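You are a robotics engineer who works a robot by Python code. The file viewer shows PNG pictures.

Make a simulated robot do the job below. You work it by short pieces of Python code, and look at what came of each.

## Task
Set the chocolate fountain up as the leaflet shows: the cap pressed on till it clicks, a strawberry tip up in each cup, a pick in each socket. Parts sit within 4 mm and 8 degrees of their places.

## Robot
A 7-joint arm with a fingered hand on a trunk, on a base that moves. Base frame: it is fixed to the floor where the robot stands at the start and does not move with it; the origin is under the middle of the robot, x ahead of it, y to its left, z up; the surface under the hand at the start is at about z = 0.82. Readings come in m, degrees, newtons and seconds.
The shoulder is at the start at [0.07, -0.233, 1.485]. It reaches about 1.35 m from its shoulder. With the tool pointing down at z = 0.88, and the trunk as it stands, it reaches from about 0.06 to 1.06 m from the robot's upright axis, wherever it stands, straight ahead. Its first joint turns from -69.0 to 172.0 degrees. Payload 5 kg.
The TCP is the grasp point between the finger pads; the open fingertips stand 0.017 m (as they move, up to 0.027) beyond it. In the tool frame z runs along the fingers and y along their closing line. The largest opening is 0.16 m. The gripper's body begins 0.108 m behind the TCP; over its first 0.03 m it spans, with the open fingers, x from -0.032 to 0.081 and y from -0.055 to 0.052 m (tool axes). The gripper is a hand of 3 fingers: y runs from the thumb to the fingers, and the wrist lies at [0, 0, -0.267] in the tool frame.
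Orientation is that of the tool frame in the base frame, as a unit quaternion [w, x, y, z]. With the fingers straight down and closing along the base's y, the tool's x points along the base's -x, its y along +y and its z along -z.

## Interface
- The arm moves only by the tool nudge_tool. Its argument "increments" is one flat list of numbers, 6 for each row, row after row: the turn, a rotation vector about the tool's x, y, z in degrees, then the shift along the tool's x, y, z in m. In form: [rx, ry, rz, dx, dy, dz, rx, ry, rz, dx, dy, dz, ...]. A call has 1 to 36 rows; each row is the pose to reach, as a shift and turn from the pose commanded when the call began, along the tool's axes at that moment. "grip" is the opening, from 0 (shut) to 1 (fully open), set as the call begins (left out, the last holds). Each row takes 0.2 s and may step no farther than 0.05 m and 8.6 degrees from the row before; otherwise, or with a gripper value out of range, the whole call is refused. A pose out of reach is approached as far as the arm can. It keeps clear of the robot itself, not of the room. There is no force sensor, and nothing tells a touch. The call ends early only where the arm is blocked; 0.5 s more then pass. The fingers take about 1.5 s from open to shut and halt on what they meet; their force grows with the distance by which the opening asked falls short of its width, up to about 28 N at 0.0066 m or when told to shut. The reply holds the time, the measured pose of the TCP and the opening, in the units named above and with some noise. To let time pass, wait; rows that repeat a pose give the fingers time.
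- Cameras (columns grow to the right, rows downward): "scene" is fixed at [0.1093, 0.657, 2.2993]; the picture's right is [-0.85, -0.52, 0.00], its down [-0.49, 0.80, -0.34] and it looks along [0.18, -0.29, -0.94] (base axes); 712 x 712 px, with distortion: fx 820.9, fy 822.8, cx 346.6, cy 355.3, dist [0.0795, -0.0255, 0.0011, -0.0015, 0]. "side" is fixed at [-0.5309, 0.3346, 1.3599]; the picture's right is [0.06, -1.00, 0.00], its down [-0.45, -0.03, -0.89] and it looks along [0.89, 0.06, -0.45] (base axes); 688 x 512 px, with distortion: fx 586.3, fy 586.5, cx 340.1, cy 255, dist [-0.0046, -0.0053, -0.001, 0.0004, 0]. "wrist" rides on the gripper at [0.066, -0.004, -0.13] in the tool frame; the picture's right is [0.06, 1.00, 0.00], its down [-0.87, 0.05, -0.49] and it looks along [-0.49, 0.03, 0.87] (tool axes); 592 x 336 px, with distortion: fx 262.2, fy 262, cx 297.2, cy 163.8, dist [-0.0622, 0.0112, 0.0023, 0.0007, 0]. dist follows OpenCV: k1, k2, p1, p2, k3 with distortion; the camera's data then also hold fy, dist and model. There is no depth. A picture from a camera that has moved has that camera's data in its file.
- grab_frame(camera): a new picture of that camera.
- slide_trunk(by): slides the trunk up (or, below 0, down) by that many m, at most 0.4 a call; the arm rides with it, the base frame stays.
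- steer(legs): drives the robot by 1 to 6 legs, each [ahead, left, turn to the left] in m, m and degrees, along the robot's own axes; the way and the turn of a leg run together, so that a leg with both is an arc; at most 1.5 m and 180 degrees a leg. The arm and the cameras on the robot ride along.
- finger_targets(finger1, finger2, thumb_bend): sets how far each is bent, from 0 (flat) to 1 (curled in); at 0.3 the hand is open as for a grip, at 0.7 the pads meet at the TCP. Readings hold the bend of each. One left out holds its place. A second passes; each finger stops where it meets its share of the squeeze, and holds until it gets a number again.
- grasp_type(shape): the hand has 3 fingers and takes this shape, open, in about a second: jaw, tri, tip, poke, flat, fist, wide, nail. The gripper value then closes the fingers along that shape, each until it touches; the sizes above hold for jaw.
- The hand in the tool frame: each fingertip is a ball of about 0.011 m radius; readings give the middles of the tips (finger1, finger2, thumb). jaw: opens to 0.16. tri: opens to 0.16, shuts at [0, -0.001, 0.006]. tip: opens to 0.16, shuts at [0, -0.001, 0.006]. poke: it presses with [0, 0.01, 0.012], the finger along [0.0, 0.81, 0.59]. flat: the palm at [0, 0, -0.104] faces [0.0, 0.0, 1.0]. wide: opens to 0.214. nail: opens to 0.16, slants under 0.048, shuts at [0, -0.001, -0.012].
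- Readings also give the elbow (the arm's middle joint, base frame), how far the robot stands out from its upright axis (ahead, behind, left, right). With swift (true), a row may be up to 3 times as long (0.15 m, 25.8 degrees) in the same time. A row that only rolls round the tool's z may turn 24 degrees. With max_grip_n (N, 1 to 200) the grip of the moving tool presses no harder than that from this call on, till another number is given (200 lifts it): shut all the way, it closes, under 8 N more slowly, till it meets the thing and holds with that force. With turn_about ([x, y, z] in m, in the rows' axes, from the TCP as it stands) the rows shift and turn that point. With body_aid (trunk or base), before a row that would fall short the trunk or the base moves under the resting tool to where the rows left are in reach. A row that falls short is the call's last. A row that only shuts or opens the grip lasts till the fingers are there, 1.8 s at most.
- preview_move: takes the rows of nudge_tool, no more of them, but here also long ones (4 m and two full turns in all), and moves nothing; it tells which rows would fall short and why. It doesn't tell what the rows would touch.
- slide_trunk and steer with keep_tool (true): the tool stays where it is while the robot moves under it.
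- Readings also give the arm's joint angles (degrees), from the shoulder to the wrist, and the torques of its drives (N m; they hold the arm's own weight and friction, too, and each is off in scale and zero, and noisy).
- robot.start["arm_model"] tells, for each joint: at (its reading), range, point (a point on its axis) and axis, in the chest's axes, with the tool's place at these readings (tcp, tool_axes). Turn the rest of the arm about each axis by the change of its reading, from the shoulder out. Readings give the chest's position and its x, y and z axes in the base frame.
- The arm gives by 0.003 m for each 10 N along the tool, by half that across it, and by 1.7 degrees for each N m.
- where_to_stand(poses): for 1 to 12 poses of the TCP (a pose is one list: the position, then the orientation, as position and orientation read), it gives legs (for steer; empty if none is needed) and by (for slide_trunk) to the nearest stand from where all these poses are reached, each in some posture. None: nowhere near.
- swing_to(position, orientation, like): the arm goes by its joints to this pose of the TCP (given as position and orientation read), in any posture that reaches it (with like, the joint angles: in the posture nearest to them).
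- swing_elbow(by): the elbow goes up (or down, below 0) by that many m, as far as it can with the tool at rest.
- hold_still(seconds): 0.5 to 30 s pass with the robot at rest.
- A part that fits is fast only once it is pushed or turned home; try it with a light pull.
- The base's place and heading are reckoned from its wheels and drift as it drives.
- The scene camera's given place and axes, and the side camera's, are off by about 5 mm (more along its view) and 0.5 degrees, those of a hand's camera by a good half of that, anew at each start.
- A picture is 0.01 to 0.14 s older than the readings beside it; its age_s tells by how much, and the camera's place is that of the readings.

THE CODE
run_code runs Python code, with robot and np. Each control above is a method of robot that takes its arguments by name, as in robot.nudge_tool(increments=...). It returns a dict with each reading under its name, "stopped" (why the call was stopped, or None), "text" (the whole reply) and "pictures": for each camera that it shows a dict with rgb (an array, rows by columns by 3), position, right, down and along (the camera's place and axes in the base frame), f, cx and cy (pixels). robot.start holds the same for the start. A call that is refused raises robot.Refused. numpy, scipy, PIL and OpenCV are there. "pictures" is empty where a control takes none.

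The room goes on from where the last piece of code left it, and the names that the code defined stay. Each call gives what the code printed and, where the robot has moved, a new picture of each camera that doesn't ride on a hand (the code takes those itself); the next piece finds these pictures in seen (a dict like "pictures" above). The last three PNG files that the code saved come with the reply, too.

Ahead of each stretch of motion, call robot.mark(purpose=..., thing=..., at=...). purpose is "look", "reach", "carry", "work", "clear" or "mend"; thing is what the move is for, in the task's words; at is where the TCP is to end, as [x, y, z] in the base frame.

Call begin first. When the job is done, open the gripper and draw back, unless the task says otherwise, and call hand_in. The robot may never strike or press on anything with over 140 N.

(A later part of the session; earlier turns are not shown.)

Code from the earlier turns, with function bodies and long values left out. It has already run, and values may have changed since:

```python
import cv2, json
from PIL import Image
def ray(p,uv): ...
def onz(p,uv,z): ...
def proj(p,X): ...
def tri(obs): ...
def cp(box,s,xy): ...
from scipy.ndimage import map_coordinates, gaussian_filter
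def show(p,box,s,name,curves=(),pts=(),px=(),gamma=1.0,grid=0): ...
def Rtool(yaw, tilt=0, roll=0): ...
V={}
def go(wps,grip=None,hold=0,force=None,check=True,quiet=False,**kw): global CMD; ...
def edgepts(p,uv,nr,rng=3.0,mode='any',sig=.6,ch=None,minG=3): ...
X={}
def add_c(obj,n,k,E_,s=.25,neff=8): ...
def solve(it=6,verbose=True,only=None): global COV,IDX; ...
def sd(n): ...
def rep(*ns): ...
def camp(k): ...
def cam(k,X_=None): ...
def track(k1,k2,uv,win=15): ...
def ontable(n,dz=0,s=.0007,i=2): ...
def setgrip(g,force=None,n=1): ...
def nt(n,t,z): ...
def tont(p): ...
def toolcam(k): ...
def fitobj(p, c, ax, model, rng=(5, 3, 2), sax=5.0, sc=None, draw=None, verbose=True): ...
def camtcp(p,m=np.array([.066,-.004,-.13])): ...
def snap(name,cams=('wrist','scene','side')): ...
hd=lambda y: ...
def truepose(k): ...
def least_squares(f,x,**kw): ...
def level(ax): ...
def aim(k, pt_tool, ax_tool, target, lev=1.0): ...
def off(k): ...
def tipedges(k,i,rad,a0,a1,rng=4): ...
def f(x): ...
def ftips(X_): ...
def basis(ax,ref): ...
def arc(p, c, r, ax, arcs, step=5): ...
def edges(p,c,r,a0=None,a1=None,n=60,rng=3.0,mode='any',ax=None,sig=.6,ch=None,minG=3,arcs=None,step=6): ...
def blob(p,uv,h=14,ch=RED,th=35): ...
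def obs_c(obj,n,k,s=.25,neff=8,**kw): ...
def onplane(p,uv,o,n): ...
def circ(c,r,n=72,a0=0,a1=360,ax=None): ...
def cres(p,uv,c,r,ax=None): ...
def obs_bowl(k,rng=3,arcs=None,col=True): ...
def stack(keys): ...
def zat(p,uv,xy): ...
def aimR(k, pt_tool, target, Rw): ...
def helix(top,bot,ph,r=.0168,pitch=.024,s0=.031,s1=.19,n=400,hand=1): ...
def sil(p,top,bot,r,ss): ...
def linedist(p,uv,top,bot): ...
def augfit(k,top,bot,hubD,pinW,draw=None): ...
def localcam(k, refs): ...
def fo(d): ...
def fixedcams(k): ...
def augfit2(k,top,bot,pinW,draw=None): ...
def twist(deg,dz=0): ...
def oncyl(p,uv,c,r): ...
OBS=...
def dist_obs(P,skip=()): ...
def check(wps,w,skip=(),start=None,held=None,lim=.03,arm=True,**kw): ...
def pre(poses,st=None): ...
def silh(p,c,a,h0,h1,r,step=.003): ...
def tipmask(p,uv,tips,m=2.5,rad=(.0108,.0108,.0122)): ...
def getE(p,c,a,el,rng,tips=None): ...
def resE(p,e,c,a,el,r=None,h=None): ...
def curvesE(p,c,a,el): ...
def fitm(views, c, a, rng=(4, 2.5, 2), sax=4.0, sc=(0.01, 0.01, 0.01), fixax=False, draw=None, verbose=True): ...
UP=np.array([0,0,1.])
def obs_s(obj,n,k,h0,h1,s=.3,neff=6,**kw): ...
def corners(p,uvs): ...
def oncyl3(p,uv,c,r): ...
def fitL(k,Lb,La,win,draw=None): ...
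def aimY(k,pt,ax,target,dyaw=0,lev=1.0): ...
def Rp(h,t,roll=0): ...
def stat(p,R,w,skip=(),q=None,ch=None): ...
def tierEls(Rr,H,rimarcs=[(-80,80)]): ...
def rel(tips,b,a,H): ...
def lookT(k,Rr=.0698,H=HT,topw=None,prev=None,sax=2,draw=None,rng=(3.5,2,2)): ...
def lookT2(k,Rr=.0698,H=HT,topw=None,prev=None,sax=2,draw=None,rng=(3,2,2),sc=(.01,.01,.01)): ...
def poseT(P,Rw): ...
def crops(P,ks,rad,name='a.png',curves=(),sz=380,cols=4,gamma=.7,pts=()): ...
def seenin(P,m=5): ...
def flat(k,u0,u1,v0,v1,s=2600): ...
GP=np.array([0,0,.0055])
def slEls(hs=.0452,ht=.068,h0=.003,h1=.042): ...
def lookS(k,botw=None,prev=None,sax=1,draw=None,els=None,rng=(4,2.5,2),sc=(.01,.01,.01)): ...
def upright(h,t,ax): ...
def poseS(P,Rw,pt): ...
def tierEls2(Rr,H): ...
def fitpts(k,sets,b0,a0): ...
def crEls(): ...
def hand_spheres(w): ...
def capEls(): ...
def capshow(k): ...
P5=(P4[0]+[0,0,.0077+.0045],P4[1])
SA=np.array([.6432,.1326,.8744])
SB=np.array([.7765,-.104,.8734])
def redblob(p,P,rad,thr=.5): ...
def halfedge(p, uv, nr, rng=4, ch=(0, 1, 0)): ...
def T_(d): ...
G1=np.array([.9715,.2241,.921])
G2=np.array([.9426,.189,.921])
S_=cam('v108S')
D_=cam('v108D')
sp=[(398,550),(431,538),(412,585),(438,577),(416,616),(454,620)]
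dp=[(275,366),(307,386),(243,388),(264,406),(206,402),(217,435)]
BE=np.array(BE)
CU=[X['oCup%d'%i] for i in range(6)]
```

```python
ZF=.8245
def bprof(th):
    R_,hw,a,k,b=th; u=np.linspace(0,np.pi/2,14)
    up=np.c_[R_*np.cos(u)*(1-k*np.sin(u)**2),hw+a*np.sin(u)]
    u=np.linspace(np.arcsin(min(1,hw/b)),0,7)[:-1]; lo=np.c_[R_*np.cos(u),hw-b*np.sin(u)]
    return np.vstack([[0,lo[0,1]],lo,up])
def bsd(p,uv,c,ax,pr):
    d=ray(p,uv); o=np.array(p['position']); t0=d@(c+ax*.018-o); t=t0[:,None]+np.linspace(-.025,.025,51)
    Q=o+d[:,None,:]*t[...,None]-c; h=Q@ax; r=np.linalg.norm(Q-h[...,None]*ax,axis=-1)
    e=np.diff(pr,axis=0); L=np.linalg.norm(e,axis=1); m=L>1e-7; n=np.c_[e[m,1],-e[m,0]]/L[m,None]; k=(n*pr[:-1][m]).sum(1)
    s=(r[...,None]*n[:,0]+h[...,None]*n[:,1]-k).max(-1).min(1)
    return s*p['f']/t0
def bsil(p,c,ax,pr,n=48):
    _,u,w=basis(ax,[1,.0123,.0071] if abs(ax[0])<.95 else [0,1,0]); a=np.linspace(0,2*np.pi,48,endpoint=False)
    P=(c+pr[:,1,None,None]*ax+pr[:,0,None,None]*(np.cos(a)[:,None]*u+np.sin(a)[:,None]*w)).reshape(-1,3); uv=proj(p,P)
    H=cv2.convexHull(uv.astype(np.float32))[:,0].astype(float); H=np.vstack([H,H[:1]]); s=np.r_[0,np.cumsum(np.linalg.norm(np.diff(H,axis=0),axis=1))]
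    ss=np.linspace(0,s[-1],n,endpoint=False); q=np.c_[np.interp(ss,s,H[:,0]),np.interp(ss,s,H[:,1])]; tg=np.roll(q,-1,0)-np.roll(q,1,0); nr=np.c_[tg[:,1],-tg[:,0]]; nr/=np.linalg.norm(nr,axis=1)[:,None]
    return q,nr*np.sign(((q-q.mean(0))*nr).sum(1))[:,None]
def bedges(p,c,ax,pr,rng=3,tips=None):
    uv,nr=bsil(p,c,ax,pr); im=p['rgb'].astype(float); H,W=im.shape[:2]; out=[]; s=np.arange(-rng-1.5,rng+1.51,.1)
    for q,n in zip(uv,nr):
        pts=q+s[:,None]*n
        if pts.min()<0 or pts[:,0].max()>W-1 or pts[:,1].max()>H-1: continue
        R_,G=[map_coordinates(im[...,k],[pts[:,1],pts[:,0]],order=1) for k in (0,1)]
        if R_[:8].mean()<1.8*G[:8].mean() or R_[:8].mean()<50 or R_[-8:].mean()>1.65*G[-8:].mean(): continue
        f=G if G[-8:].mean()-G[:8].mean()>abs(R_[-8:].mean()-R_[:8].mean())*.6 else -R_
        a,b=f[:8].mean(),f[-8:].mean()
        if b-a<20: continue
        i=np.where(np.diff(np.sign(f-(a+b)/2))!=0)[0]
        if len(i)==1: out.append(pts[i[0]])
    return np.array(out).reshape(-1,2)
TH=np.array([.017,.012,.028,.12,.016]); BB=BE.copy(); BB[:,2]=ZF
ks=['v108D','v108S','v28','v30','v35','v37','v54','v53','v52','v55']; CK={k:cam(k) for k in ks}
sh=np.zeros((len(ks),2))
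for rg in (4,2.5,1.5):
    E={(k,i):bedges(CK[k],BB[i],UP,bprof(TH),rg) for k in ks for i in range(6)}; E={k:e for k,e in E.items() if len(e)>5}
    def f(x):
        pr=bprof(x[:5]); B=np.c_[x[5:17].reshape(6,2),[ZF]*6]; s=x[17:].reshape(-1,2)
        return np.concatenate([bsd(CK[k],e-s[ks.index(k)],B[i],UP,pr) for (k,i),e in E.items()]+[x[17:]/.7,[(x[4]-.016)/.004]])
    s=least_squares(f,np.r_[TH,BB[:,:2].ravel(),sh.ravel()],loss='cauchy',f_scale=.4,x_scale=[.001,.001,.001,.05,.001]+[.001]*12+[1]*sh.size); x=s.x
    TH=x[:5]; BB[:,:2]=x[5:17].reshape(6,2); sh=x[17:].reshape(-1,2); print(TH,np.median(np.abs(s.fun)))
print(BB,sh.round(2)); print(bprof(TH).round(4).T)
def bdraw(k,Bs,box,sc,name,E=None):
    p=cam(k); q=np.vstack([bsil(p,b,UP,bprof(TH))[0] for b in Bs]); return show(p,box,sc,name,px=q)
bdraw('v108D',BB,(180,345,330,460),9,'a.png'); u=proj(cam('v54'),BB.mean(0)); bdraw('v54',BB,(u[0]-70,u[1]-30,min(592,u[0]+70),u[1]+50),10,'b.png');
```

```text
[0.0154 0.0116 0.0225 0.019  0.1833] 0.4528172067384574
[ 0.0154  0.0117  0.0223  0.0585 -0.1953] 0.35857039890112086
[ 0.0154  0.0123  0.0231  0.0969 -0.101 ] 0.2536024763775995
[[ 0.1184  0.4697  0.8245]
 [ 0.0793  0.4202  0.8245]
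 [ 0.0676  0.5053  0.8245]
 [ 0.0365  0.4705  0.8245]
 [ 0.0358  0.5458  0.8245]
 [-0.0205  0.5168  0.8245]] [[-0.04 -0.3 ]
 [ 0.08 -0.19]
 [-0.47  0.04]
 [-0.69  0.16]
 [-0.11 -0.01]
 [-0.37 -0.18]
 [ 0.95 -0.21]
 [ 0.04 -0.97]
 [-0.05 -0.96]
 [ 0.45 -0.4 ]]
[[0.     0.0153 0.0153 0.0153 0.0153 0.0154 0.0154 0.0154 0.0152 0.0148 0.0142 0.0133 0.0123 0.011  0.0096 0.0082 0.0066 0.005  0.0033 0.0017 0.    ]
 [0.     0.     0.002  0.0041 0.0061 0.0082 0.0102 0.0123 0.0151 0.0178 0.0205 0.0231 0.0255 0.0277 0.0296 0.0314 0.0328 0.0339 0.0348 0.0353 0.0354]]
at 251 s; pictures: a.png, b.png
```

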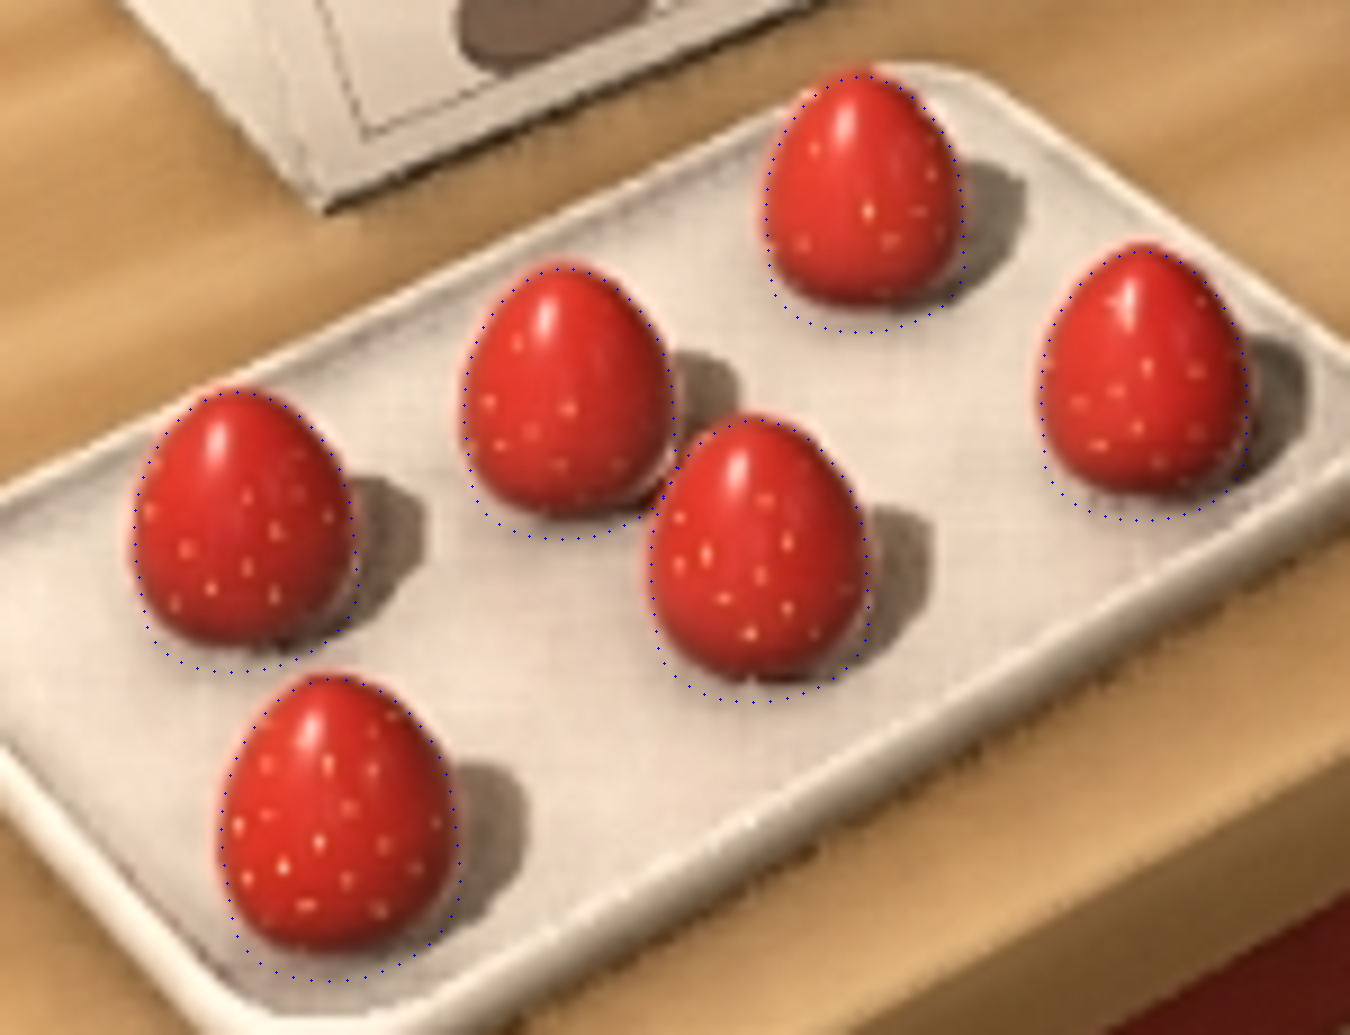

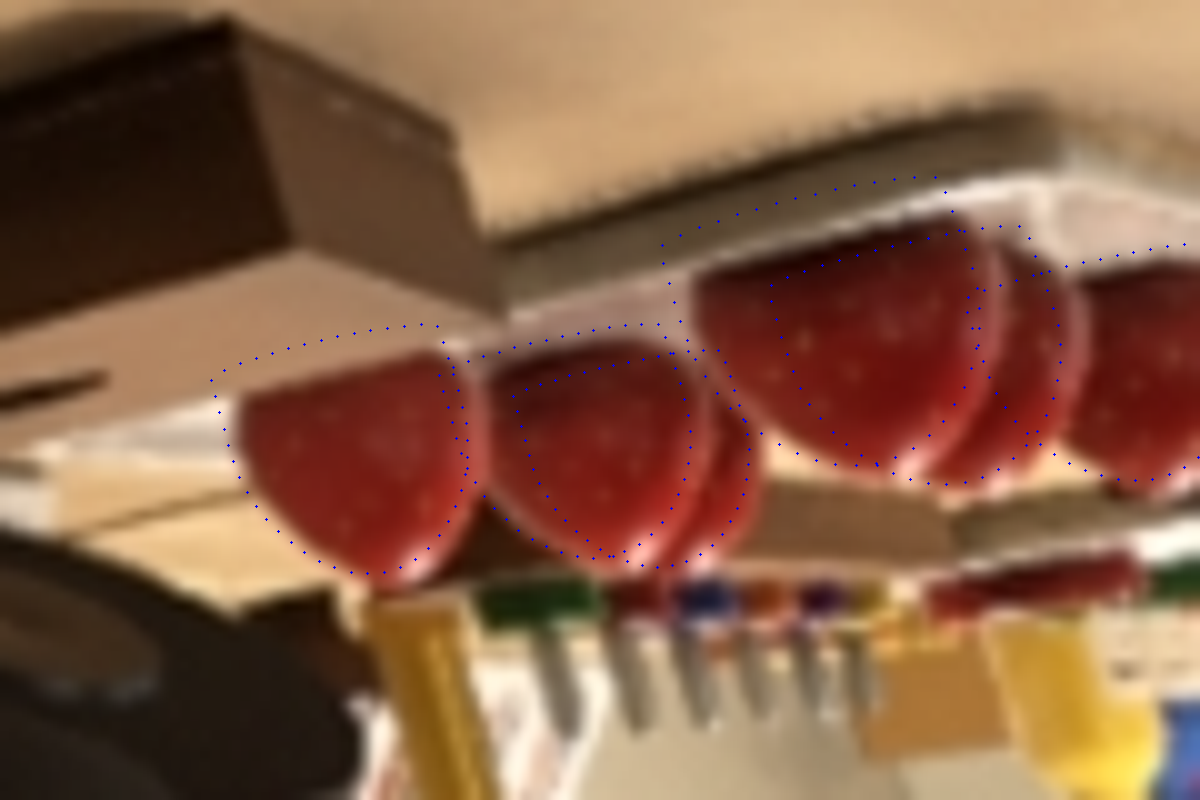

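```python
def bedges(p,c,ax,pr,rng=3,tips=None):
    uv,nr=bsil(p,c,ax,pr); im=p['rgb'].astype(float); H,W=im.shape[:2]; out=[]; s=np.arange(-rng-1.5,rng+1.51,.1)
    for q,n in zip(uv,nr):
        pts=q+s[:,None]*n
        if pts.min()<0 or pts[:,0].max()>W-1 or pts[:,1].max()>H-1: continue
        R_,G=[map_coordinates(im[...,k],[pts[:,1],pts[:,0]],order=1) for k in (0,1)]
        if R_[:8].mean()<1.8*G[:8].mean() or R_[:8].mean()<30 or R_[-8:].mean()>1.65*G[-8:].mean() or G[-8:].mean()-G[:8].mean()<20: continue
        f=R_-G*R_[-8:].mean()/G[-8:].mean(); f2=G; o=[]
        for g in (f,f2):
            a,b=g[:8].mean(),g[-8:].mean(); i=np.where(np.diff(np.sign(g-(a+b)/2))!=0)[0]
            if len(i)==1: o.append(pts[i[0]])
        if len(o)==2: out.append((o[0]+o[1])/2)
    return np.array(out).reshape(-1,2)
TH=np.array([.016,.011,.025,.15,.014])
for rg in (3,2,1.5):
    E={(k,i):bedges(CK[k],BB[i],UP,bprof(TH),rg) for k in ks for i in range(6)}; E={k:e for k,e in E.items() if len(e)>5}
    def f(x):
        pr=bprof(x[:5]); B=np.c_[x[5:17].reshape(6,2),[ZF]*6]; s=x[17:].reshape(-1,2)
        return np.concatenate([bsd(CK[k],e-s[ks.index(k)],B[i],UP,pr) for (k,i),e in E.items()]+[x[17:]/.7])
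    x0=np.r_[TH,BB[:,:2].ravel(),sh.ravel()]; lo=-np.inf*np.ones_like(x0); hi=-lo; lo[4]=.005; hi[4]=.03
    s=least_squares(f,x0,bounds=(lo,hi),loss='cauchy',f_scale=.4,x_scale=[.001,.001,.001,.05,.001]+[.001]*12+[1]*sh.size); x=s.x
    TH=x[:5]; BB[:,:2]=x[5:17].reshape(6,2); sh=x[17:].reshape(-1,2); print(TH,np.median(np.abs(s.fun)))
print(BB,sh.round(2)); print(bprof(TH).round(4).T)
bdraw('v108D',BB,(180,345,330,460),9,'a.png');
C0=np.r_[CU[0][:2],.836]
crops(C0,['v19','v21','v22','v23','v62','v108D','v108S','v9'],.035,'b.png',cols=4,sz=450,curves=[circ(np.r_[CU[0][:2],.84],.0195),circ(np.r_[CU[0][:2],.832],.022)]);
```

```text
[0.0154 0.0107 0.0236 0.0903 0.0189] 0.1810537001088691
[0.0153 0.0108 0.0241 0.1501 0.0195] 0.17010283255893593
[0.0154 0.0109 0.0244 0.1613 0.0186] 0.1575204494715497
[[ 0.1181  0.4701  0.8245]
 [ 0.0789  0.4205  0.8245]
 [ 0.0671  0.5057  0.8245]
 [ 0.0359  0.4709  0.8245]
 [ 0.0354  0.5461  0.8245]
 [-0.0209  0.5171  0.8245]] [[ 0.13 -0.85]
 [-0.08 -0.21]
 [-0.34  0.23]
 [-0.57  0.52]
 [ 0.06  0.3 ]
 [-0.24  0.12]
 [ 0.92  0.11]
 [ 0.32 -0.06]
 [ 0.35  0.1 ]
 [ 0.51  0.17]]
[[0.     0.0125 0.0133 0.0141 0.0146 0.015  0.0153 0.0154 0.0152 0.0148 0.0141 0.0131 0.012  0.0107 0.0093 0.0078 0.0062 0.0047 0.0031 0.0016 0.    ]
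 [0.     0.     0.0016 0.0034 0.0052 0.007  0.0089 0.0109 0.0138 0.0167 0.0195 0.0222 0.0247 0.027  0.0291 0.0309 0.0324 0.0336 0.0345 0.0351 0.0352]]
at 251 s; pictures: a.png, b.png
```

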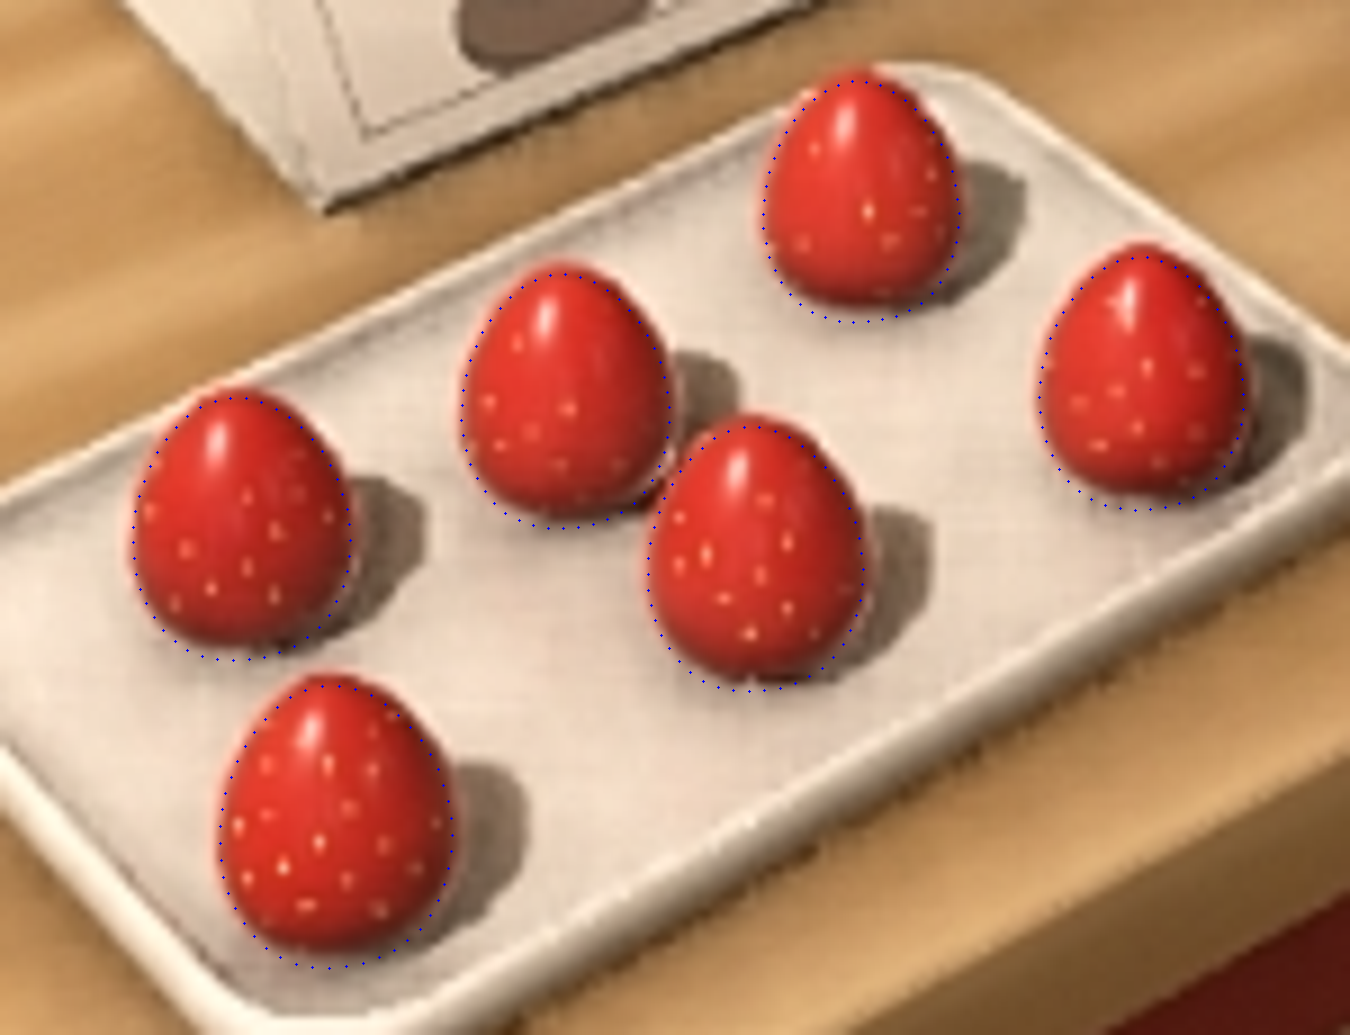

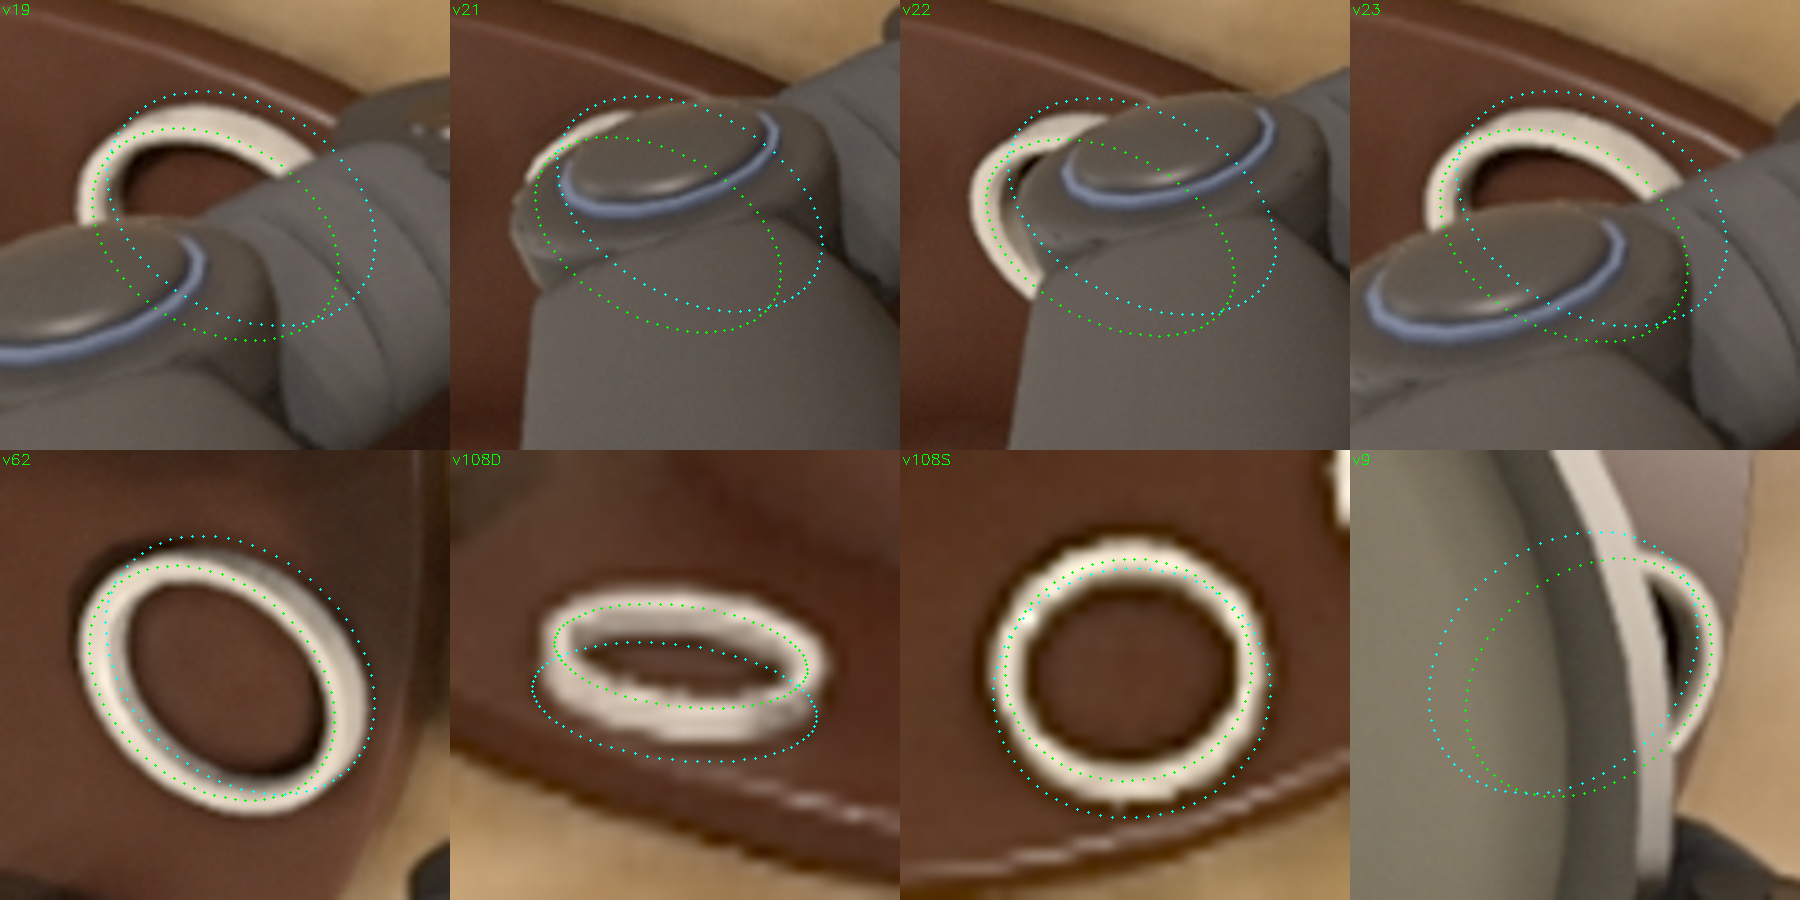

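```python
# tray rim: rounded rectangle, fitted to the bright ridge in the scene, side and wrist pictures
def rrect(x,n=120):
    cx,cy,a,L,W,r,z=x; pts=[]; nr=[]
    for sx,sy,a0 in [(1,1,0),(-1,1,90),(-1,-1,180),(1,-1,270)]:
        for t in np.radians(np.linspace(a0,a0+90,7)): pts.append([sx*(L-r)+r*np.cos(t),sy*(W-r)+r*np.sin(t)])
    pts=np.array(pts+pts[:1]); s=np.r_[0,np.cumsum(np.linalg.norm(np.diff(pts,axis=0),axis=1))]; ss=np.linspace(0,s[-1],n,endpoint=False)
    q=np.c_[np.interp(ss,s,pts[:,0]),np.interp(ss,s,pts[:,1])]; c,s_=np.cos(a),np.sin(a)
    return np.c_[q@np.array([[c,s_],[-s_,c]])+[cx,cy],[z]*n]
cs=[onz(S_,cp((370,505),7,xy),.832) for xy in [(30,235),(490,95),(718,870),(245,1005)]]; print(cs)
cs=np.array(cs); ctr=cs.mean(0); d=(cs[3]+cs[2]-cs[0]-cs[1])/2
TR=np.array([ctr[0],ctr[1],np.arctan2(d[1],d[0]),.1,.061,.016,.832])
kk=['v108S','v108D','v37','v30']
for rg in (3,2,1.5):
    EE={}
    for k in kk:
        p=cam(k); uv=proj(p,rrect(TR)); tg=np.roll(uv,-1,0)-np.roll(uv,1,0); nr=np.c_[tg[:,1],-tg[:,0]]; nr/=np.linalg.norm(nr,axis=1)[:,None]
        e=edgepts(p,uv,nr,rng=rg,mode='ridge',ch=(0,0,1),minG=15); EE[k]=e[p['rgb'][e[:,1].round().astype(int),e[:,0].round().astype(int),2]>140]
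    from scipy.spatial import cKDTree
    def f(x):
        P=rrect(x,3000); return np.concatenate([cKDTree(proj(cam(k),P)).query(EE[k])[0] for k in kk])
    s=least_squares(f,TR,loss='cauchy',f_scale=.5,x_scale=[.001,.001,.01,.001,.001,.001,.001],diff_step=1e-4); TR=s.x; print(TR,np.median(s.fun))
a1=show(S_,(370,505,480,655),6,None,curves=[rrect(TR)]); a2=show(D_,(160,320,345,470),6,None,curves=[rrect(TR)])
Image.fromarray(np.hstack([a1,a2])).save('a.png')
```

```text
[array([0.1644, 0.4736, 0.832 ]), array([0.0845, 0.3817, 0.832 ]), array([-0.0532,  0.5109,  0.832 ]), array([0.027, 0.598, 0.832])]
[0.0554 0.4911 2.382  0.0981 0.0627 0.019  0.8311] 0.19287583651096826
[0.0554 0.4911 2.3818 0.0981 0.0627 0.019  0.8311] 0.19171143915778815
[0.0554 0.4911 2.3818 0.0981 0.0627 0.019  0.8311] 0.1985268632306801
at 251 s; pictures: a.png
```

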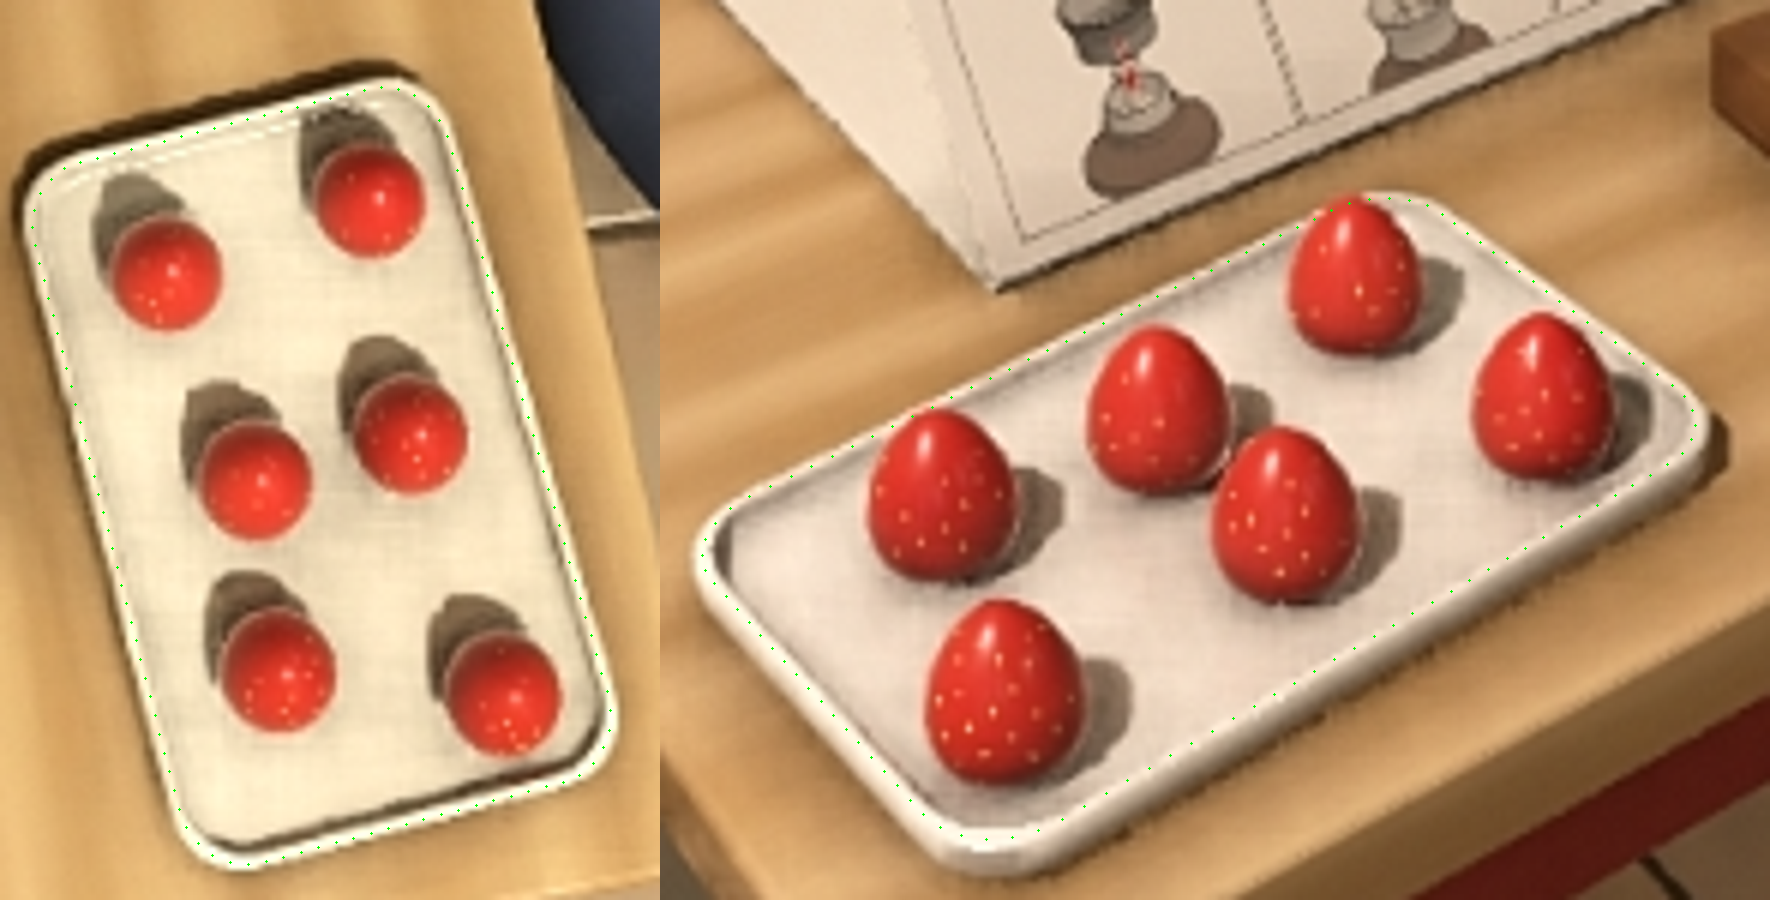

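```python
def hand_spheres(w):
    y=w/2+.0115; S=[((0,yy,-.135),.035,'palm') for yy in (-.022,0,.022)]+[((0,0,z),.033,'wrist') for z in(-.18,-.21)]+[((0,0,-.267),.043,'j6'),((.066,-.004,-.137),.019,'cam'),((.05,0,-.16),.01,'cam'),((-.04,0,-.125),.016,'box'),((-.04,0,-.145),.016,'box')]
    ky=max(.072,min(.088,y+.035))
    for x,sg,r,nm in ((.015,1,.0105,'f1'),(-.015,1,.0105,'f2'),(0,-1,.0117,'th')):
        pts=np.array([(x,sg*.036,-.1),(x,sg*(ky-.005),-.052),(x,sg*min(y+.02,ky+.012),-.018),(x,sg*y,.0055)]); rr=[r+.003,r+.005,r+.002,r]
        for i in range(3):
            for t in (0,.25,.5,.75): S.append((pts[i]*(1-t)+pts[i+1]*t,rr[i]*(1-t)+rr[i+1]*t,nm))
        S.append((pts[3],r,nm+'tip'))
    return np.array([s[0] for s in S],float),np.array([s[1] for s in S]),[s[2] for s in S]
def bobs(b): return [(b[:2].copy(),r,b[2],b[2]+h) for r,h in [(.0157,.016),(.0148,.02),(.0135,.024),(.0115,.028),(.009,.032),(.006,.036)]]
for i in range(6): OBS['b%d'%i]=bobs(BB[i])
OBS['tray']=[(p[:2],.002,.82,.832) for p in rrect(TR,160)]
ZP=.8335
OBS['plate']=[(np.array([.6997,.0086]),.164,.82,ZP+.001)]
OBS['cups']=[(CU[i][:2]+.0195*np.array([np.cos(a),np.sin(a)]),.002,.83,.8405) for i in range(6) for a in np.linspace(0,2*np.pi,30,endpoint=False)]
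OBS['auger']=[(np.array([.6997,.009]),.017,.9,1.102),(np.array([.6997,.009]),.011,1.102,1.145)]
HC=.016; BP=np.array([0,.003,.0055])
def clr(P,R,w,skip=()):
    C,Rr,N=hand_spheres(w); Q=P-R.apply(BP)+R.apply(C); return {n:((d-Rr).min(),N[np.argmin(d-Rr)]) for n,d in dist_obs(Q,skip).items()}
hs=np.arange(0,200,10)
print('   ',' '.join('%3d'%h for h in hs))
for i in range(6):
    T={}
    for h in hs:
        for n,v in clr(BB[i]+[0,0,HC],Rtool(h,3),.035,skip=('b%d'%i,'table','bowl','stack','cups')).items(): T.setdefault(n,[]).append(v[0])
    print('b',i)
    for n,v in T.items():
        if min(v)<.008: print('%4s'%n[:4],' '.join('%3d'%min(round(x*1000),30) for x in v))
    print('jm  ',' '.join('%3s'%stat(BB[i]+[0,0,HC+.005],Rtool(h,3),.035,q=np.array([99,14,-113,127,-68,-5,155.-h]))[0].split()[1][1:] for h in hs))
```

```text
0  10  20  30  40  50  60  70  80  90 100 110 120 130 140 150 160 170 180 190
b 0
  b1  13  20  26  30  30  29  24  19  14   9   4  -1  -4  -3   2  -1  -2   0   4   9
  b2  10   5   0  -4  -4   0   0  -3  -2   2   6  11  15  20  25  30  30  29  24  18
tray   0   0   0  -1  -2  -2  -2  -1   1   1  -1  -2  -3  -3  -3  -3  -3  -1   0   0
jm    12  14  14  15  16  16  16  17  17  17  17  17  18  18  18  18  18  18  18  18
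b 1
  b0   4   9  13  18  23  28  30  30  28  23  16  10   3  -3  -7  -6   0   6  13  20
  b3   6   1  -2   0   5   1   0   3   7  12  17  21  26  30  30  30  30  24  18  11
tray  -3  -3  -3  -3  -3  -3  -3  -3  -3  -3  -3  -3  -3  -3  -3  -3  -2  -2  -3  -3
jm    11  13  14  14  15  15  16  16  16  16  17  17  17  17  17  17  17  17  17  17
b 2
  b0  24  18  11   5  -2  -7  -8  -3   3  10  17  23  29  30  30  25  20  15  10   5
  b3   4  10  15  20  19  14   9   3  -1  -6 -10 -13 -14 -10  -7 -11 -14 -11  -8  -4
  b4  -7 -11 -11  -8  -4  -9 -10  -8  -4   0   4   9  14  19  25  22  16  11   5  -1
tray   5   7   9  12  15  20  24  19  14  10   7   4   3   2   2   2   4   6   9  12
jm    11  12  13  14  14  15  15  16  16  16  16  16  17  17  17  17  17  17  17  17
b 3
  b1  18  11   5  -1  -5  -3   2   9  16  23  29  30  30  30  26  21  16  11   6   1
  b2  -8  -4   0   5  11  16  21  18  13   7   2  -4 -10 -14 -17 -13  -8  -2   4  10
  b4  12   8   8  10  14  20  25  29  30  30  30  30  30  30  25  18  11   5   2   4
  b5  17  11   6   4   5  10   7   6   8  13  18  23  27  30  30  30  30  30  30  24
tray   1   4   8  13  12   7   4   1  -1  -2  -2  -2  -2  -1   0   0  -1  -1  -1   0
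jm    10  11  12  13  14  14  15  15  15  16  16  16  16  16  16  16  17  16  16  16
b 4
  b2   5  -1  -7 -12 -15 -11  -6   1   7  13  18  24  23  18  12   7   2  -3  -7 -11
  b3   2   4   9  15  23  30  30  30  30  30  30  29  24  18  13   8   6   7  12   8
  b5  29  30  30  27  22  17  12   7   2  -3  -4  -1   1  -2  -1   2   6  11  15  20
tray   0   1   3   5   7   8   7   6   6   4   1  -1  -2  -3  -3  -2  -2   0   3   6
jm    10  10  10  10  11  11  11  12  12  12  13  13  13  13  13  13  13  13  13  13
b 5
  b3  30  24  16  10   4   1   2   7  14  21  28  30  30  30  30  30  28  23  17  11
  b4  15  20  25  30  30  30  26  20  13   7   0  -5  -7  -3   3   9  16  23  29  30
tray  -3  -2  -2  -2  -3  -3  -3  -3  -3  -3  -3  -3  -3  -3  -3  -1  -1  -2  -3  -3
jm     7   7   7   7   7   8   8   8   9   9  10  10  10  10  10  10  10  10  10  10
at 251 s; pictures: none, as the robot has not moved
```

```python
RIM=rrect(TR,400); rimT=cKDTree(RIM[:,:2])
print([round(rimT.query(b[:2])[0],4) for b in BB])
def tipsT(w): y=w/2+.0115; return np.array([(.015,y,.0055),(-.015,y,.0055),(0,-y,.0055)])
def rimclr(Q,r):   # rim: a wall 4 mm thick with a round top at 0.832
    d=rimT.query(Q[:,:2])[0]; return np.hypot(d,np.maximum(Q[:,2]-.830,0))-.002-r
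rt=np.array([.0108,.0108,.0117])
def evalB(i,h,t,ro,hc,w=.032,skip=()):
    R=Rtool(h,t,ro); P=BB[i]+[0,0,hc]; T=P-R.apply(BP)+R.apply(tipsT(w)); T2=P-R.apply(BP)+R.apply(tipsT(.023))
    return min(rimclr(T,rt).min(),rimclr(T2,rt).min()),(T[:,2]-rt-ZF).min(),T2[:,2]-ZF
for i in range(6):
    print('b',i)
    for h in range(0,200,10):
        best=None
        for t in (0,4,8,12):
            for ro in (-6,-3,0,3,6):
                for hc in np.arange(.015,.0215,.0005):
                    c,fl,hh=evalB(i,h,t,ro,hc)
                    if c>.0012 and fl>.0025:
                        m=(hh[0]+hh[1])/4+hh[2]/2; sc=m+.15*np.ptp(hh)
                        if best is None or sc<best[0]: best=(sc,t,ro,hc,m,hh)
                        break
        if best and best[0]<.0197: print('  ',h,best[1],best[2],round(best[3],4),'mean %.1f'%(best[4]*1e3),(best[5]*1e3).round(1))
```

```text
[0.0348, 0.0277, 0.0441, 0.0346, 0.0367, 0.0249]
b 0
   0 4 3 0.016 mean 15.8 [16.  18.1 14.6]
   10 8 0 0.0155 mean 15.5 [13.4 17.6 15.5]
   20 0 0 0.016 mean 16.0 [16. 16. 16.]
   30 0 -3 0.016 mean 16.2 [15.  15.  17.4]
   40 0 -6 0.016 mean 16.3 [13.9 13.9 18.7]
   50 0 -6 0.016 mean 16.3 [13.9 13.9 18.7]
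   60 0 -3 0.0165 mean 16.7 [15.5 15.5 17.9]
   70 0 -3 0.015 mean 15.2 [14.  14.  16.4]
   80 0 0 0.015 mean 15.0 [15. 15. 15.]
   90 0 0 0.015 mean 15.0 [15. 15. 15.]
   100 0 -3 0.015 mean 15.2 [14.  14.  16.4]
   110 0 -6 0.016 mean 16.3 [13.9 13.9 18.7]
   120 0 -6 0.0165 mean 16.8 [14.4 14.4 19.2]
   130 0 -6 0.0165 mean 16.8 [14.4 14.4 19.2]
   140 0 -6 0.0165 mean 16.8 [14.4 14.4 19.2]
   150 0 -6 0.0165 mean 16.8 [14.4 14.4 19.2]
   160 0 -6 0.016 mean 16.3 [13.9 13.9 18.7]
   170 0 -3 0.0155 mean 15.7 [14.5 14.5 16.9]
   180 0 0 0.015 mean 15.0 [15. 15. 15.]
   190 0 0 0.016 mean 16.0 [16. 16. 16.]
b 1
   0 0 -6 0.017 mean 17.3 [14.9 14.9 19.7]
   10 0 -6 0.017 mean 17.3 [14.9 14.9 19.7]
   20 0 -6 0.017 mean 17.3 [14.9 14.9 19.7]
   30 0 -6 0.017 mean 17.3 [14.9 14.9 19.7]
   40 0 -6 0.0175 mean 17.8 [15.4 15.4 20.2]
   50 0 -6 0.0175 mean 17.8 [15.4 15.4 20.2]
   60 0 -3 0.019 mean 19.2 [18.  18.  20.4]
   80 0 0 0.0195 mean 19.5 [19.5 19.5 19.5]
   90 0 3 0.0185 mean 18.3 [19.5 19.5 17.1]
   100 0 6 0.0175 mean 17.2 [19.6 19.6 14.8]
   110 0 6 0.0175 mean 17.2 [19.6 19.6 14.8]
   120 0 6 0.0175 mean 17.2 [19.6 19.6 14.8]
   130 0 6 0.0175 mean 17.2 [19.6 19.6 14.8]
   140 0 6 0.0175 mean 17.2 [19.6 19.6 14.8]
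   150 0 6 0.0175 mean 17.2 [19.6 19.6 14.8]
   160 0 6 0.0175 mean 17.2 [19.6 19.6 14.8]
   170 0 6 0.0175 mean 17.2 [19.6 19.6 14.8]
   180 0 6 0.0175 mean 17.2 [19.6 19.6 14.8]
   190 0 6 0.0175 mean 17.2 [19.6 19.6 14.8]
b 2
   0 0 0 0.015 mean 15.0 [15. 15. 15.]
   10 0 0 0.015 mean 15.0 [15. 15. 15.]
   20 0 0 0.015 mean 15.0 [15. 15. 15.]
   30 0 0 0.015 mean 15.0 [15. 15. 15.]
   40 0 0 0.015 mean 15.0 [15. 15. 15.]
   50 0 0 0.015 mean 15.0 [15. 15. 15.]
   60 0 0 0.015 mean 15.0 [15. 15. 15.]
   70 0 0 0.015 mean 15.0 [15. 15. 15.]
   80 0 0 0.015 mean 15.0 [15. 15. 15.]
   90 0 0 0.015 mean 15.0 [15. 15. 15.]
   100 0 0 0.015 mean 15.0 [15. 15. 15.]
   110 0 0 0.015 mean 15.0 [15. 15. 15.]
   120 0 0 0.015 mean 15.0 [15. 15. 15.]
   130 0 0 0.015 mean 15.0 [15. 15. 15.]
   140 0 0 0.015 mean 15.0 [15. 15. 15.]
   150 0 0 0.015 mean 15.0 [15. 15. 15.]
   160 0 0 0.015 mean 15.0 [15. 15. 15.]
   170 0 0 0.015 mean 15.0 [15. 15. 15.]
   180 0 0 0.015 mean 15.0 [15. 15. 15.]
   190 0 0 0.015 mean 15.0 [15. 15. 15.]
b 3
   0 0 0 0.015 mean 15.0 [15. 15. 15.]
   10 0 0 0.015 mean 15.0 [15. 15. 15.]
   20 0 0 0.015 mean 15.0 [15. 15. 15.]
   30 0 0 0.015 mean 15.0 [15. 15. 15.]
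   40 0 0 0.015 mean 15.0 [15. 15. 15.]
   50 0 0 0.015 mean 15.0 [15. 15. 15.]
   60 0 0 0.015 mean 15.0 [15. 15. 15.]
   70 0 0 0.015 mean 15.0 [15. 15. 15.]
   80 0 3 0.016 mean 15.8 [17.  17.  14.6]
   90 0 3 0.0165 mean 16.3 [17.5 17.5 15.1]
   100 0 3 0.017 mean 16.8 [18.  18.  15.6]
   110 0 3 0.017 mean 16.8 [18.  18.  15.6]
   120 0 3 0.0165 mean 16.3 [17.5 17.5 15.1]
   130 0 3 0.016 mean 15.8 [17.  17.  14.6]
   140 4 0 0.0155 mean 15.5 [14.5 16.5 15.5]
   150 8 0 0.0155 mean 15.5 [13.4 17.6 15.5]
   160 4 3 0.016 mean 15.8 [16.  18.1 14.6]
   170 4 3 0.016 mean 15.8 [16.  18.1 14.6]
   180 4 3 0.016 mean 15.8 [16.  18.1 14.6]
   190 8 0 0.0155 mean 15.5 [13.4 17.6 15.5]
b 4
   0 4 0 0.0155 mean 15.5 [14.5 16.5 15.5]
   10 4 0 0.015 mean 15.0 [14. 16. 15.]
   20 0 0 0.015 mean 15.0 [15. 15. 15.]
   30 0 0 0.015 mean 15.0 [15. 15. 15.]
   40 0 0 0.015 mean 15.0 [15. 15. 15.]
   50 0 0 0.015 mean 15.0 [15. 15. 15.]
   60 0 0 0.015 mean 15.0 [15. 15. 15.]
   70 0 0 0.015 mean 15.0 [15. 15. 15.]
   80 0 0 0.015 mean 15.0 [15. 15. 15.]
   90 0 0 0.015 mean 15.0 [15. 15. 15.]
   100 0 0 0.015 mean 15.0 [15. 15. 15.]
   110 0 -3 0.0155 mean 15.7 [14.5 14.5 16.9]
   120 0 -6 0.016 mean 16.3 [13.9 13.9 18.7]
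   130 0 -6 0.016 mean 16.3 [13.9 13.9 18.7]
   140 0 -6 0.016 mean 16.3 [13.9 13.9 18.7]
   150 0 -6 0.016 mean 16.3 [13.9 13.9 18.7]
   160 0 -3 0.016 mean 16.2 [15.  15.  17.4]
   170 0 0 0.0155 mean 15.5 [15.5 15.5 15.5]
   180 0 0 0.015 mean 15.0 [15. 15. 15.]
   190 0 0 0.015 mean 15.0 [15. 15. 15.]
b 5
   0 0 0 0.0195 mean 19.5 [19.5 19.5 19.5]
   10 0 3 0.0185 mean 18.3 [19.5 19.5 17.1]
   20 0 6 0.0175 mean 17.2 [19.6 19.6 14.8]
   30 0 6 0.0175 mean 17.2 [19.6 19.6 14.8]
   40 0 6 0.0175 mean 17.2 [19.6 19.6 14.8]
   50 0 6 0.0175 mean 17.2 [19.6 19.6 14.8]
   60 0 6 0.0175 mean 17.2 [19.6 19.6 14.8]
   70 0 6 0.0175 mean 17.2 [19.6 19.6 14.8]
   80 0 6 0.0175 mean 17.2 [19.6 19.6 14.8]
   90 0 6 0.0175 mean 17.2 [19.6 19.6 14.8]
   100 0 6 0.0175 mean 17.2 [19.6 19.6 14.8]
   110 0 6 0.0175 mean 17.2 [19.6 19.6 14.8]
   120 0 6 0.0175 mean 17.2 [19.6 19.6 14.8]
   130 0 6 0.0175 mean 17.2 [19.6 19.6 14.8]
   140 0 6 0.0175 mean 17.2 [19.6 19.6 14.8]
   150 4 3 0.0175 mean 17.3 [17.5 19.6 16.1]
   160 12 3 0.016 mean 15.8 [13.9 20.1 14.7]
   170 4 0 0.0185 mean 18.5 [17.5 19.5 18.5]
   180 12 -3 0.0185 mean 18.7 [14.4 20.6 19.8]
at 251 s; pictures: none, as the robot has not moved
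```

```python
CB=np.array([np.r_[c[:2],ZP] for c in CU]); AZ=np.degrees(np.arctan2(*(np.array([.7,.009])-CB[:,:2]).T[::-1])); print(AZ)
for i in range(6): OBS['c%d'%i]=bobs(CB[i])
dh=np.arange(-25,26,5); print('     ',' '.join('%3d'%d for d in dh))
for t in (0,4):
  for i in (0,2,5):
    T={}
    for d in dh:
        for n,v in clr(CB[i]+[0,0,.019],Rtool(AZ[i]+d,t),.032,skip=('c%d'%i,'table','tray')).items(): T.setdefault(n,[]).append(v[0])
    print('cup',i,'tilt',t)
    for n,v in T.items():
        if min(v)<.015: print('%5s'%n[:5],' '.join('%3d'%min(round(x*1000),30) for x in v))
for i in range(6): print(i,stat(CB[i]+[0,0,.024],Rtool(AZ[i],0),.032,q=np.array([90,70,-119,120,-65,-25,80-AZ[i]]),skip=['c%d'%j for j in range(6)]+['cups','plate','table']))
for i in range(6): del OBS['c%d'%i]
```

```text
[-38.4734 -11.5212  15.3725  43.1405  70.0878  96.9421]
      -25 -20 -15 -10  -5   0   5  10  15  20  25
cup 0 tilt 0
plate   6   6   6   6   6   6   6   6   6   6   6
 bowl  -2   4   8  12  17  21  26  27  22  17  12
sockA  -2   0   2   1  -1  -3  -3  -3  -1   2   5
 cups   3   3   3   3   3   3   3   3   3   3   3
   c1  15  12   9   6   3   0  -2  -4  -4  -3   0
cup 2 tilt 0
plate   6   6   6   6   6   6   6   6   6   6   6
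 bowl  -2   3   8  12  16  21  25  27  22  17  12
 cups   3   3   3   3   3   3   3   3   3   3   3
   c1   1   3   5   4   2   1   0   0   2   3   5
   c3  17  14  11   7   4   2   0  -2  -3  -2   1
cup 5 tilt 0
plate   6   6   6   6   6   6   6   6   6   6   6
 bowl  -3   2   7  12  16  20  24  26  21  17  12
sockB  18  14  10   5   1  -2  -5  -7  -7  -5  -3
 cups   3   3   3   3   3   3   3   3   3   3   3
   c4   1   3   5   4   2   0   0   0   2   3   5
cup 0 tilt 4
plate   6   6   6   6   6   6   6   6   6   6   6
 bowl   2   8  14  18  22  27  30  30  27  22  16
sockA  -2   0   3   1  -1  -3  -3  -2   1   4   7
 cups   3   3   3   3   3   3   3   3   3   3   3
   c1  16  13   9   7   4   1  -1  -3  -4  -3  -2
cup 2 tilt 4
plate   6   6   6   6   6   6   6   6   6   6   6
 bowl   2   8  13  18  22  26  30  30  27  22  16
 cups   3   3   3   3   3   3   3   3   3   3   3
   c1   1   3   5   4   2   1   1   2   3   5   6
   c3  18  15  11   8   5   3   0  -2  -3  -2   0
cup 5 tilt 4
plate   6   6   6   6   6   6   6   6   6   6   6
 bowl   2   7  12  17  21  26  30  30  27  22  16
sockB  20  16  11   7   3  -1  -4  -6  -7  -6  -4
 cups   3   3   3   3   3   3   3   3   3   3   3
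   c4   0   2   5   4   2   1   1   2   3   4   6
0 ('e0.000 m17 j5', array([  72.,   62., -101.,  110.,  -67.,  -17.,  129.]), [('bowl', 22, 'f2'), ('sockA', -6, 'f2'), ('stack', 24, 'box')])
1 ('e0.000 m18 j5', array([  70.,   68., -101.,  116.,  -66.,  -20.,  102.]), [('bowl', 22, 'f2'), ('stack', 25, 'box')])
2 ('e0.000 m20 j5', array([ 65.,  74., -98., 118., -64., -21.,  70.]), [('bowl', 22, 'f2'), ('stack', 26, 'box')])
3 ('e0.000 m22 j5', array([ 62.,  80., -95., 116., -62., -18.,  34.]), [('bowl', 22, 'f2'), ('stack', 26, 'box')])
4 ('e0.000 m23 j5', array([ 62.,  82., -94., 110., -61., -14.,  -0.]), [('bowl', 21, 'f2'), ('stack', 26, 'box')])
5 ('e0.000 m23 j5', array([ 64.,  81., -94., 102., -61., -10., -33.]), [('bowl', 21, 'f2'), ('sockB', 0, 'th'), ('stack', 25, 'box')])
at 251 s; pictures: none, as the robot has not moved
```

```python
for k in ['v28','v30','v35','v37','v56','v57','v58','v60','v61']:
    if k in V: print(k,V[k]['tcp'][0].round(3),(off(k)*1000).round(1))
P6=(P5[0]-[0,0,.0058],P5[1])
robot.mark(purpose='work',thing='cap',at=list(map(float,P6[0])))
go([(P6[0],P6[1],.004)])
robot.mark(purpose='clear',thing='cap',at=list(map(float,P6[0])))
setgrip(.2,force=6)
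snap('v109')
capshow('v109')
ims=[show(cam(k),(530,70,560,105),16,None,gamma=.7) for k in ['v104D','v107D','v108D','v109D']]
Image.fromarray(np.hstack(ims)).save('c.png')
```

```text
v28 [0.203 0.338 1.09 ] [-1.7 -0.5 -0.2]
v30 [0.21  0.343 1.032] [-1.1  0.7 -0.5]
v35 [0.217 0.339 1.005] [-1.7  0.1  0.1]
v37 [0.216 0.339 1.051] [-1.9  0.3  0.8]
v56 [0.375 0.15  0.868] [-1.3 -1.1  2.7]
v57 [0.376 0.15  0.881] [-0.4 -0.8  1.7]
v58 [0.375 0.149 0.878] [-0.1 -0.5  1.2]
v60 [0.375 0.148 0.847] [-0.6 -0.9  0.2]
v61 [0.375 0.149 0.863] [-0.7 -0.3 -0. ]
t 251.5 pos [0.7046, 0.0092, 1.1371] q [0.054, -0.63, 0.774, 0.043] w 0.01 stopped None 
   joints [118.3, 79.6, -120.5, 116.0, -77.7, 2.5, 2.8] chest z 1.4852 tips [[0.0144, 0.0207, 0.006], [-0.015, 0.0132, 0.0051], [0.0007, -0.0117, 0.0039]]
   rows 2 err mm [-2.   1.3  2.9] deg [-0.15 -0.05  0.28]
t 252.8 pos [0.7057, 0.0069, 1.1352] q [0.055, -0.63, 0.774, 0.044] w 0.035 stopped None 
   joints [118.1, 79.7, -120.5, 116.2, -77.4, 2.2, 2.8] chest z 1.4846 tips [[0.015, 0.027, 0.0061], [-0.0148, 0.0267, 0.0069], [-0.0004, -0.0272, 0.0046]]
[[0.015, 0.027, 0.0061], [-0.0148, 0.0267, 0.0069], [-0.0004, -0.0272, 0.0046]] [-1.2984 -0.4019  1.51  ] [28.28, -22.2, 18.39, -0.65, 0.93, -0.26, -0.13]
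[0.6992 0.0079 1.1164] [-0.0013  0.0002  1.    ]
at 253 s; pictures: scene, side, a.png, b.png, c.png
```

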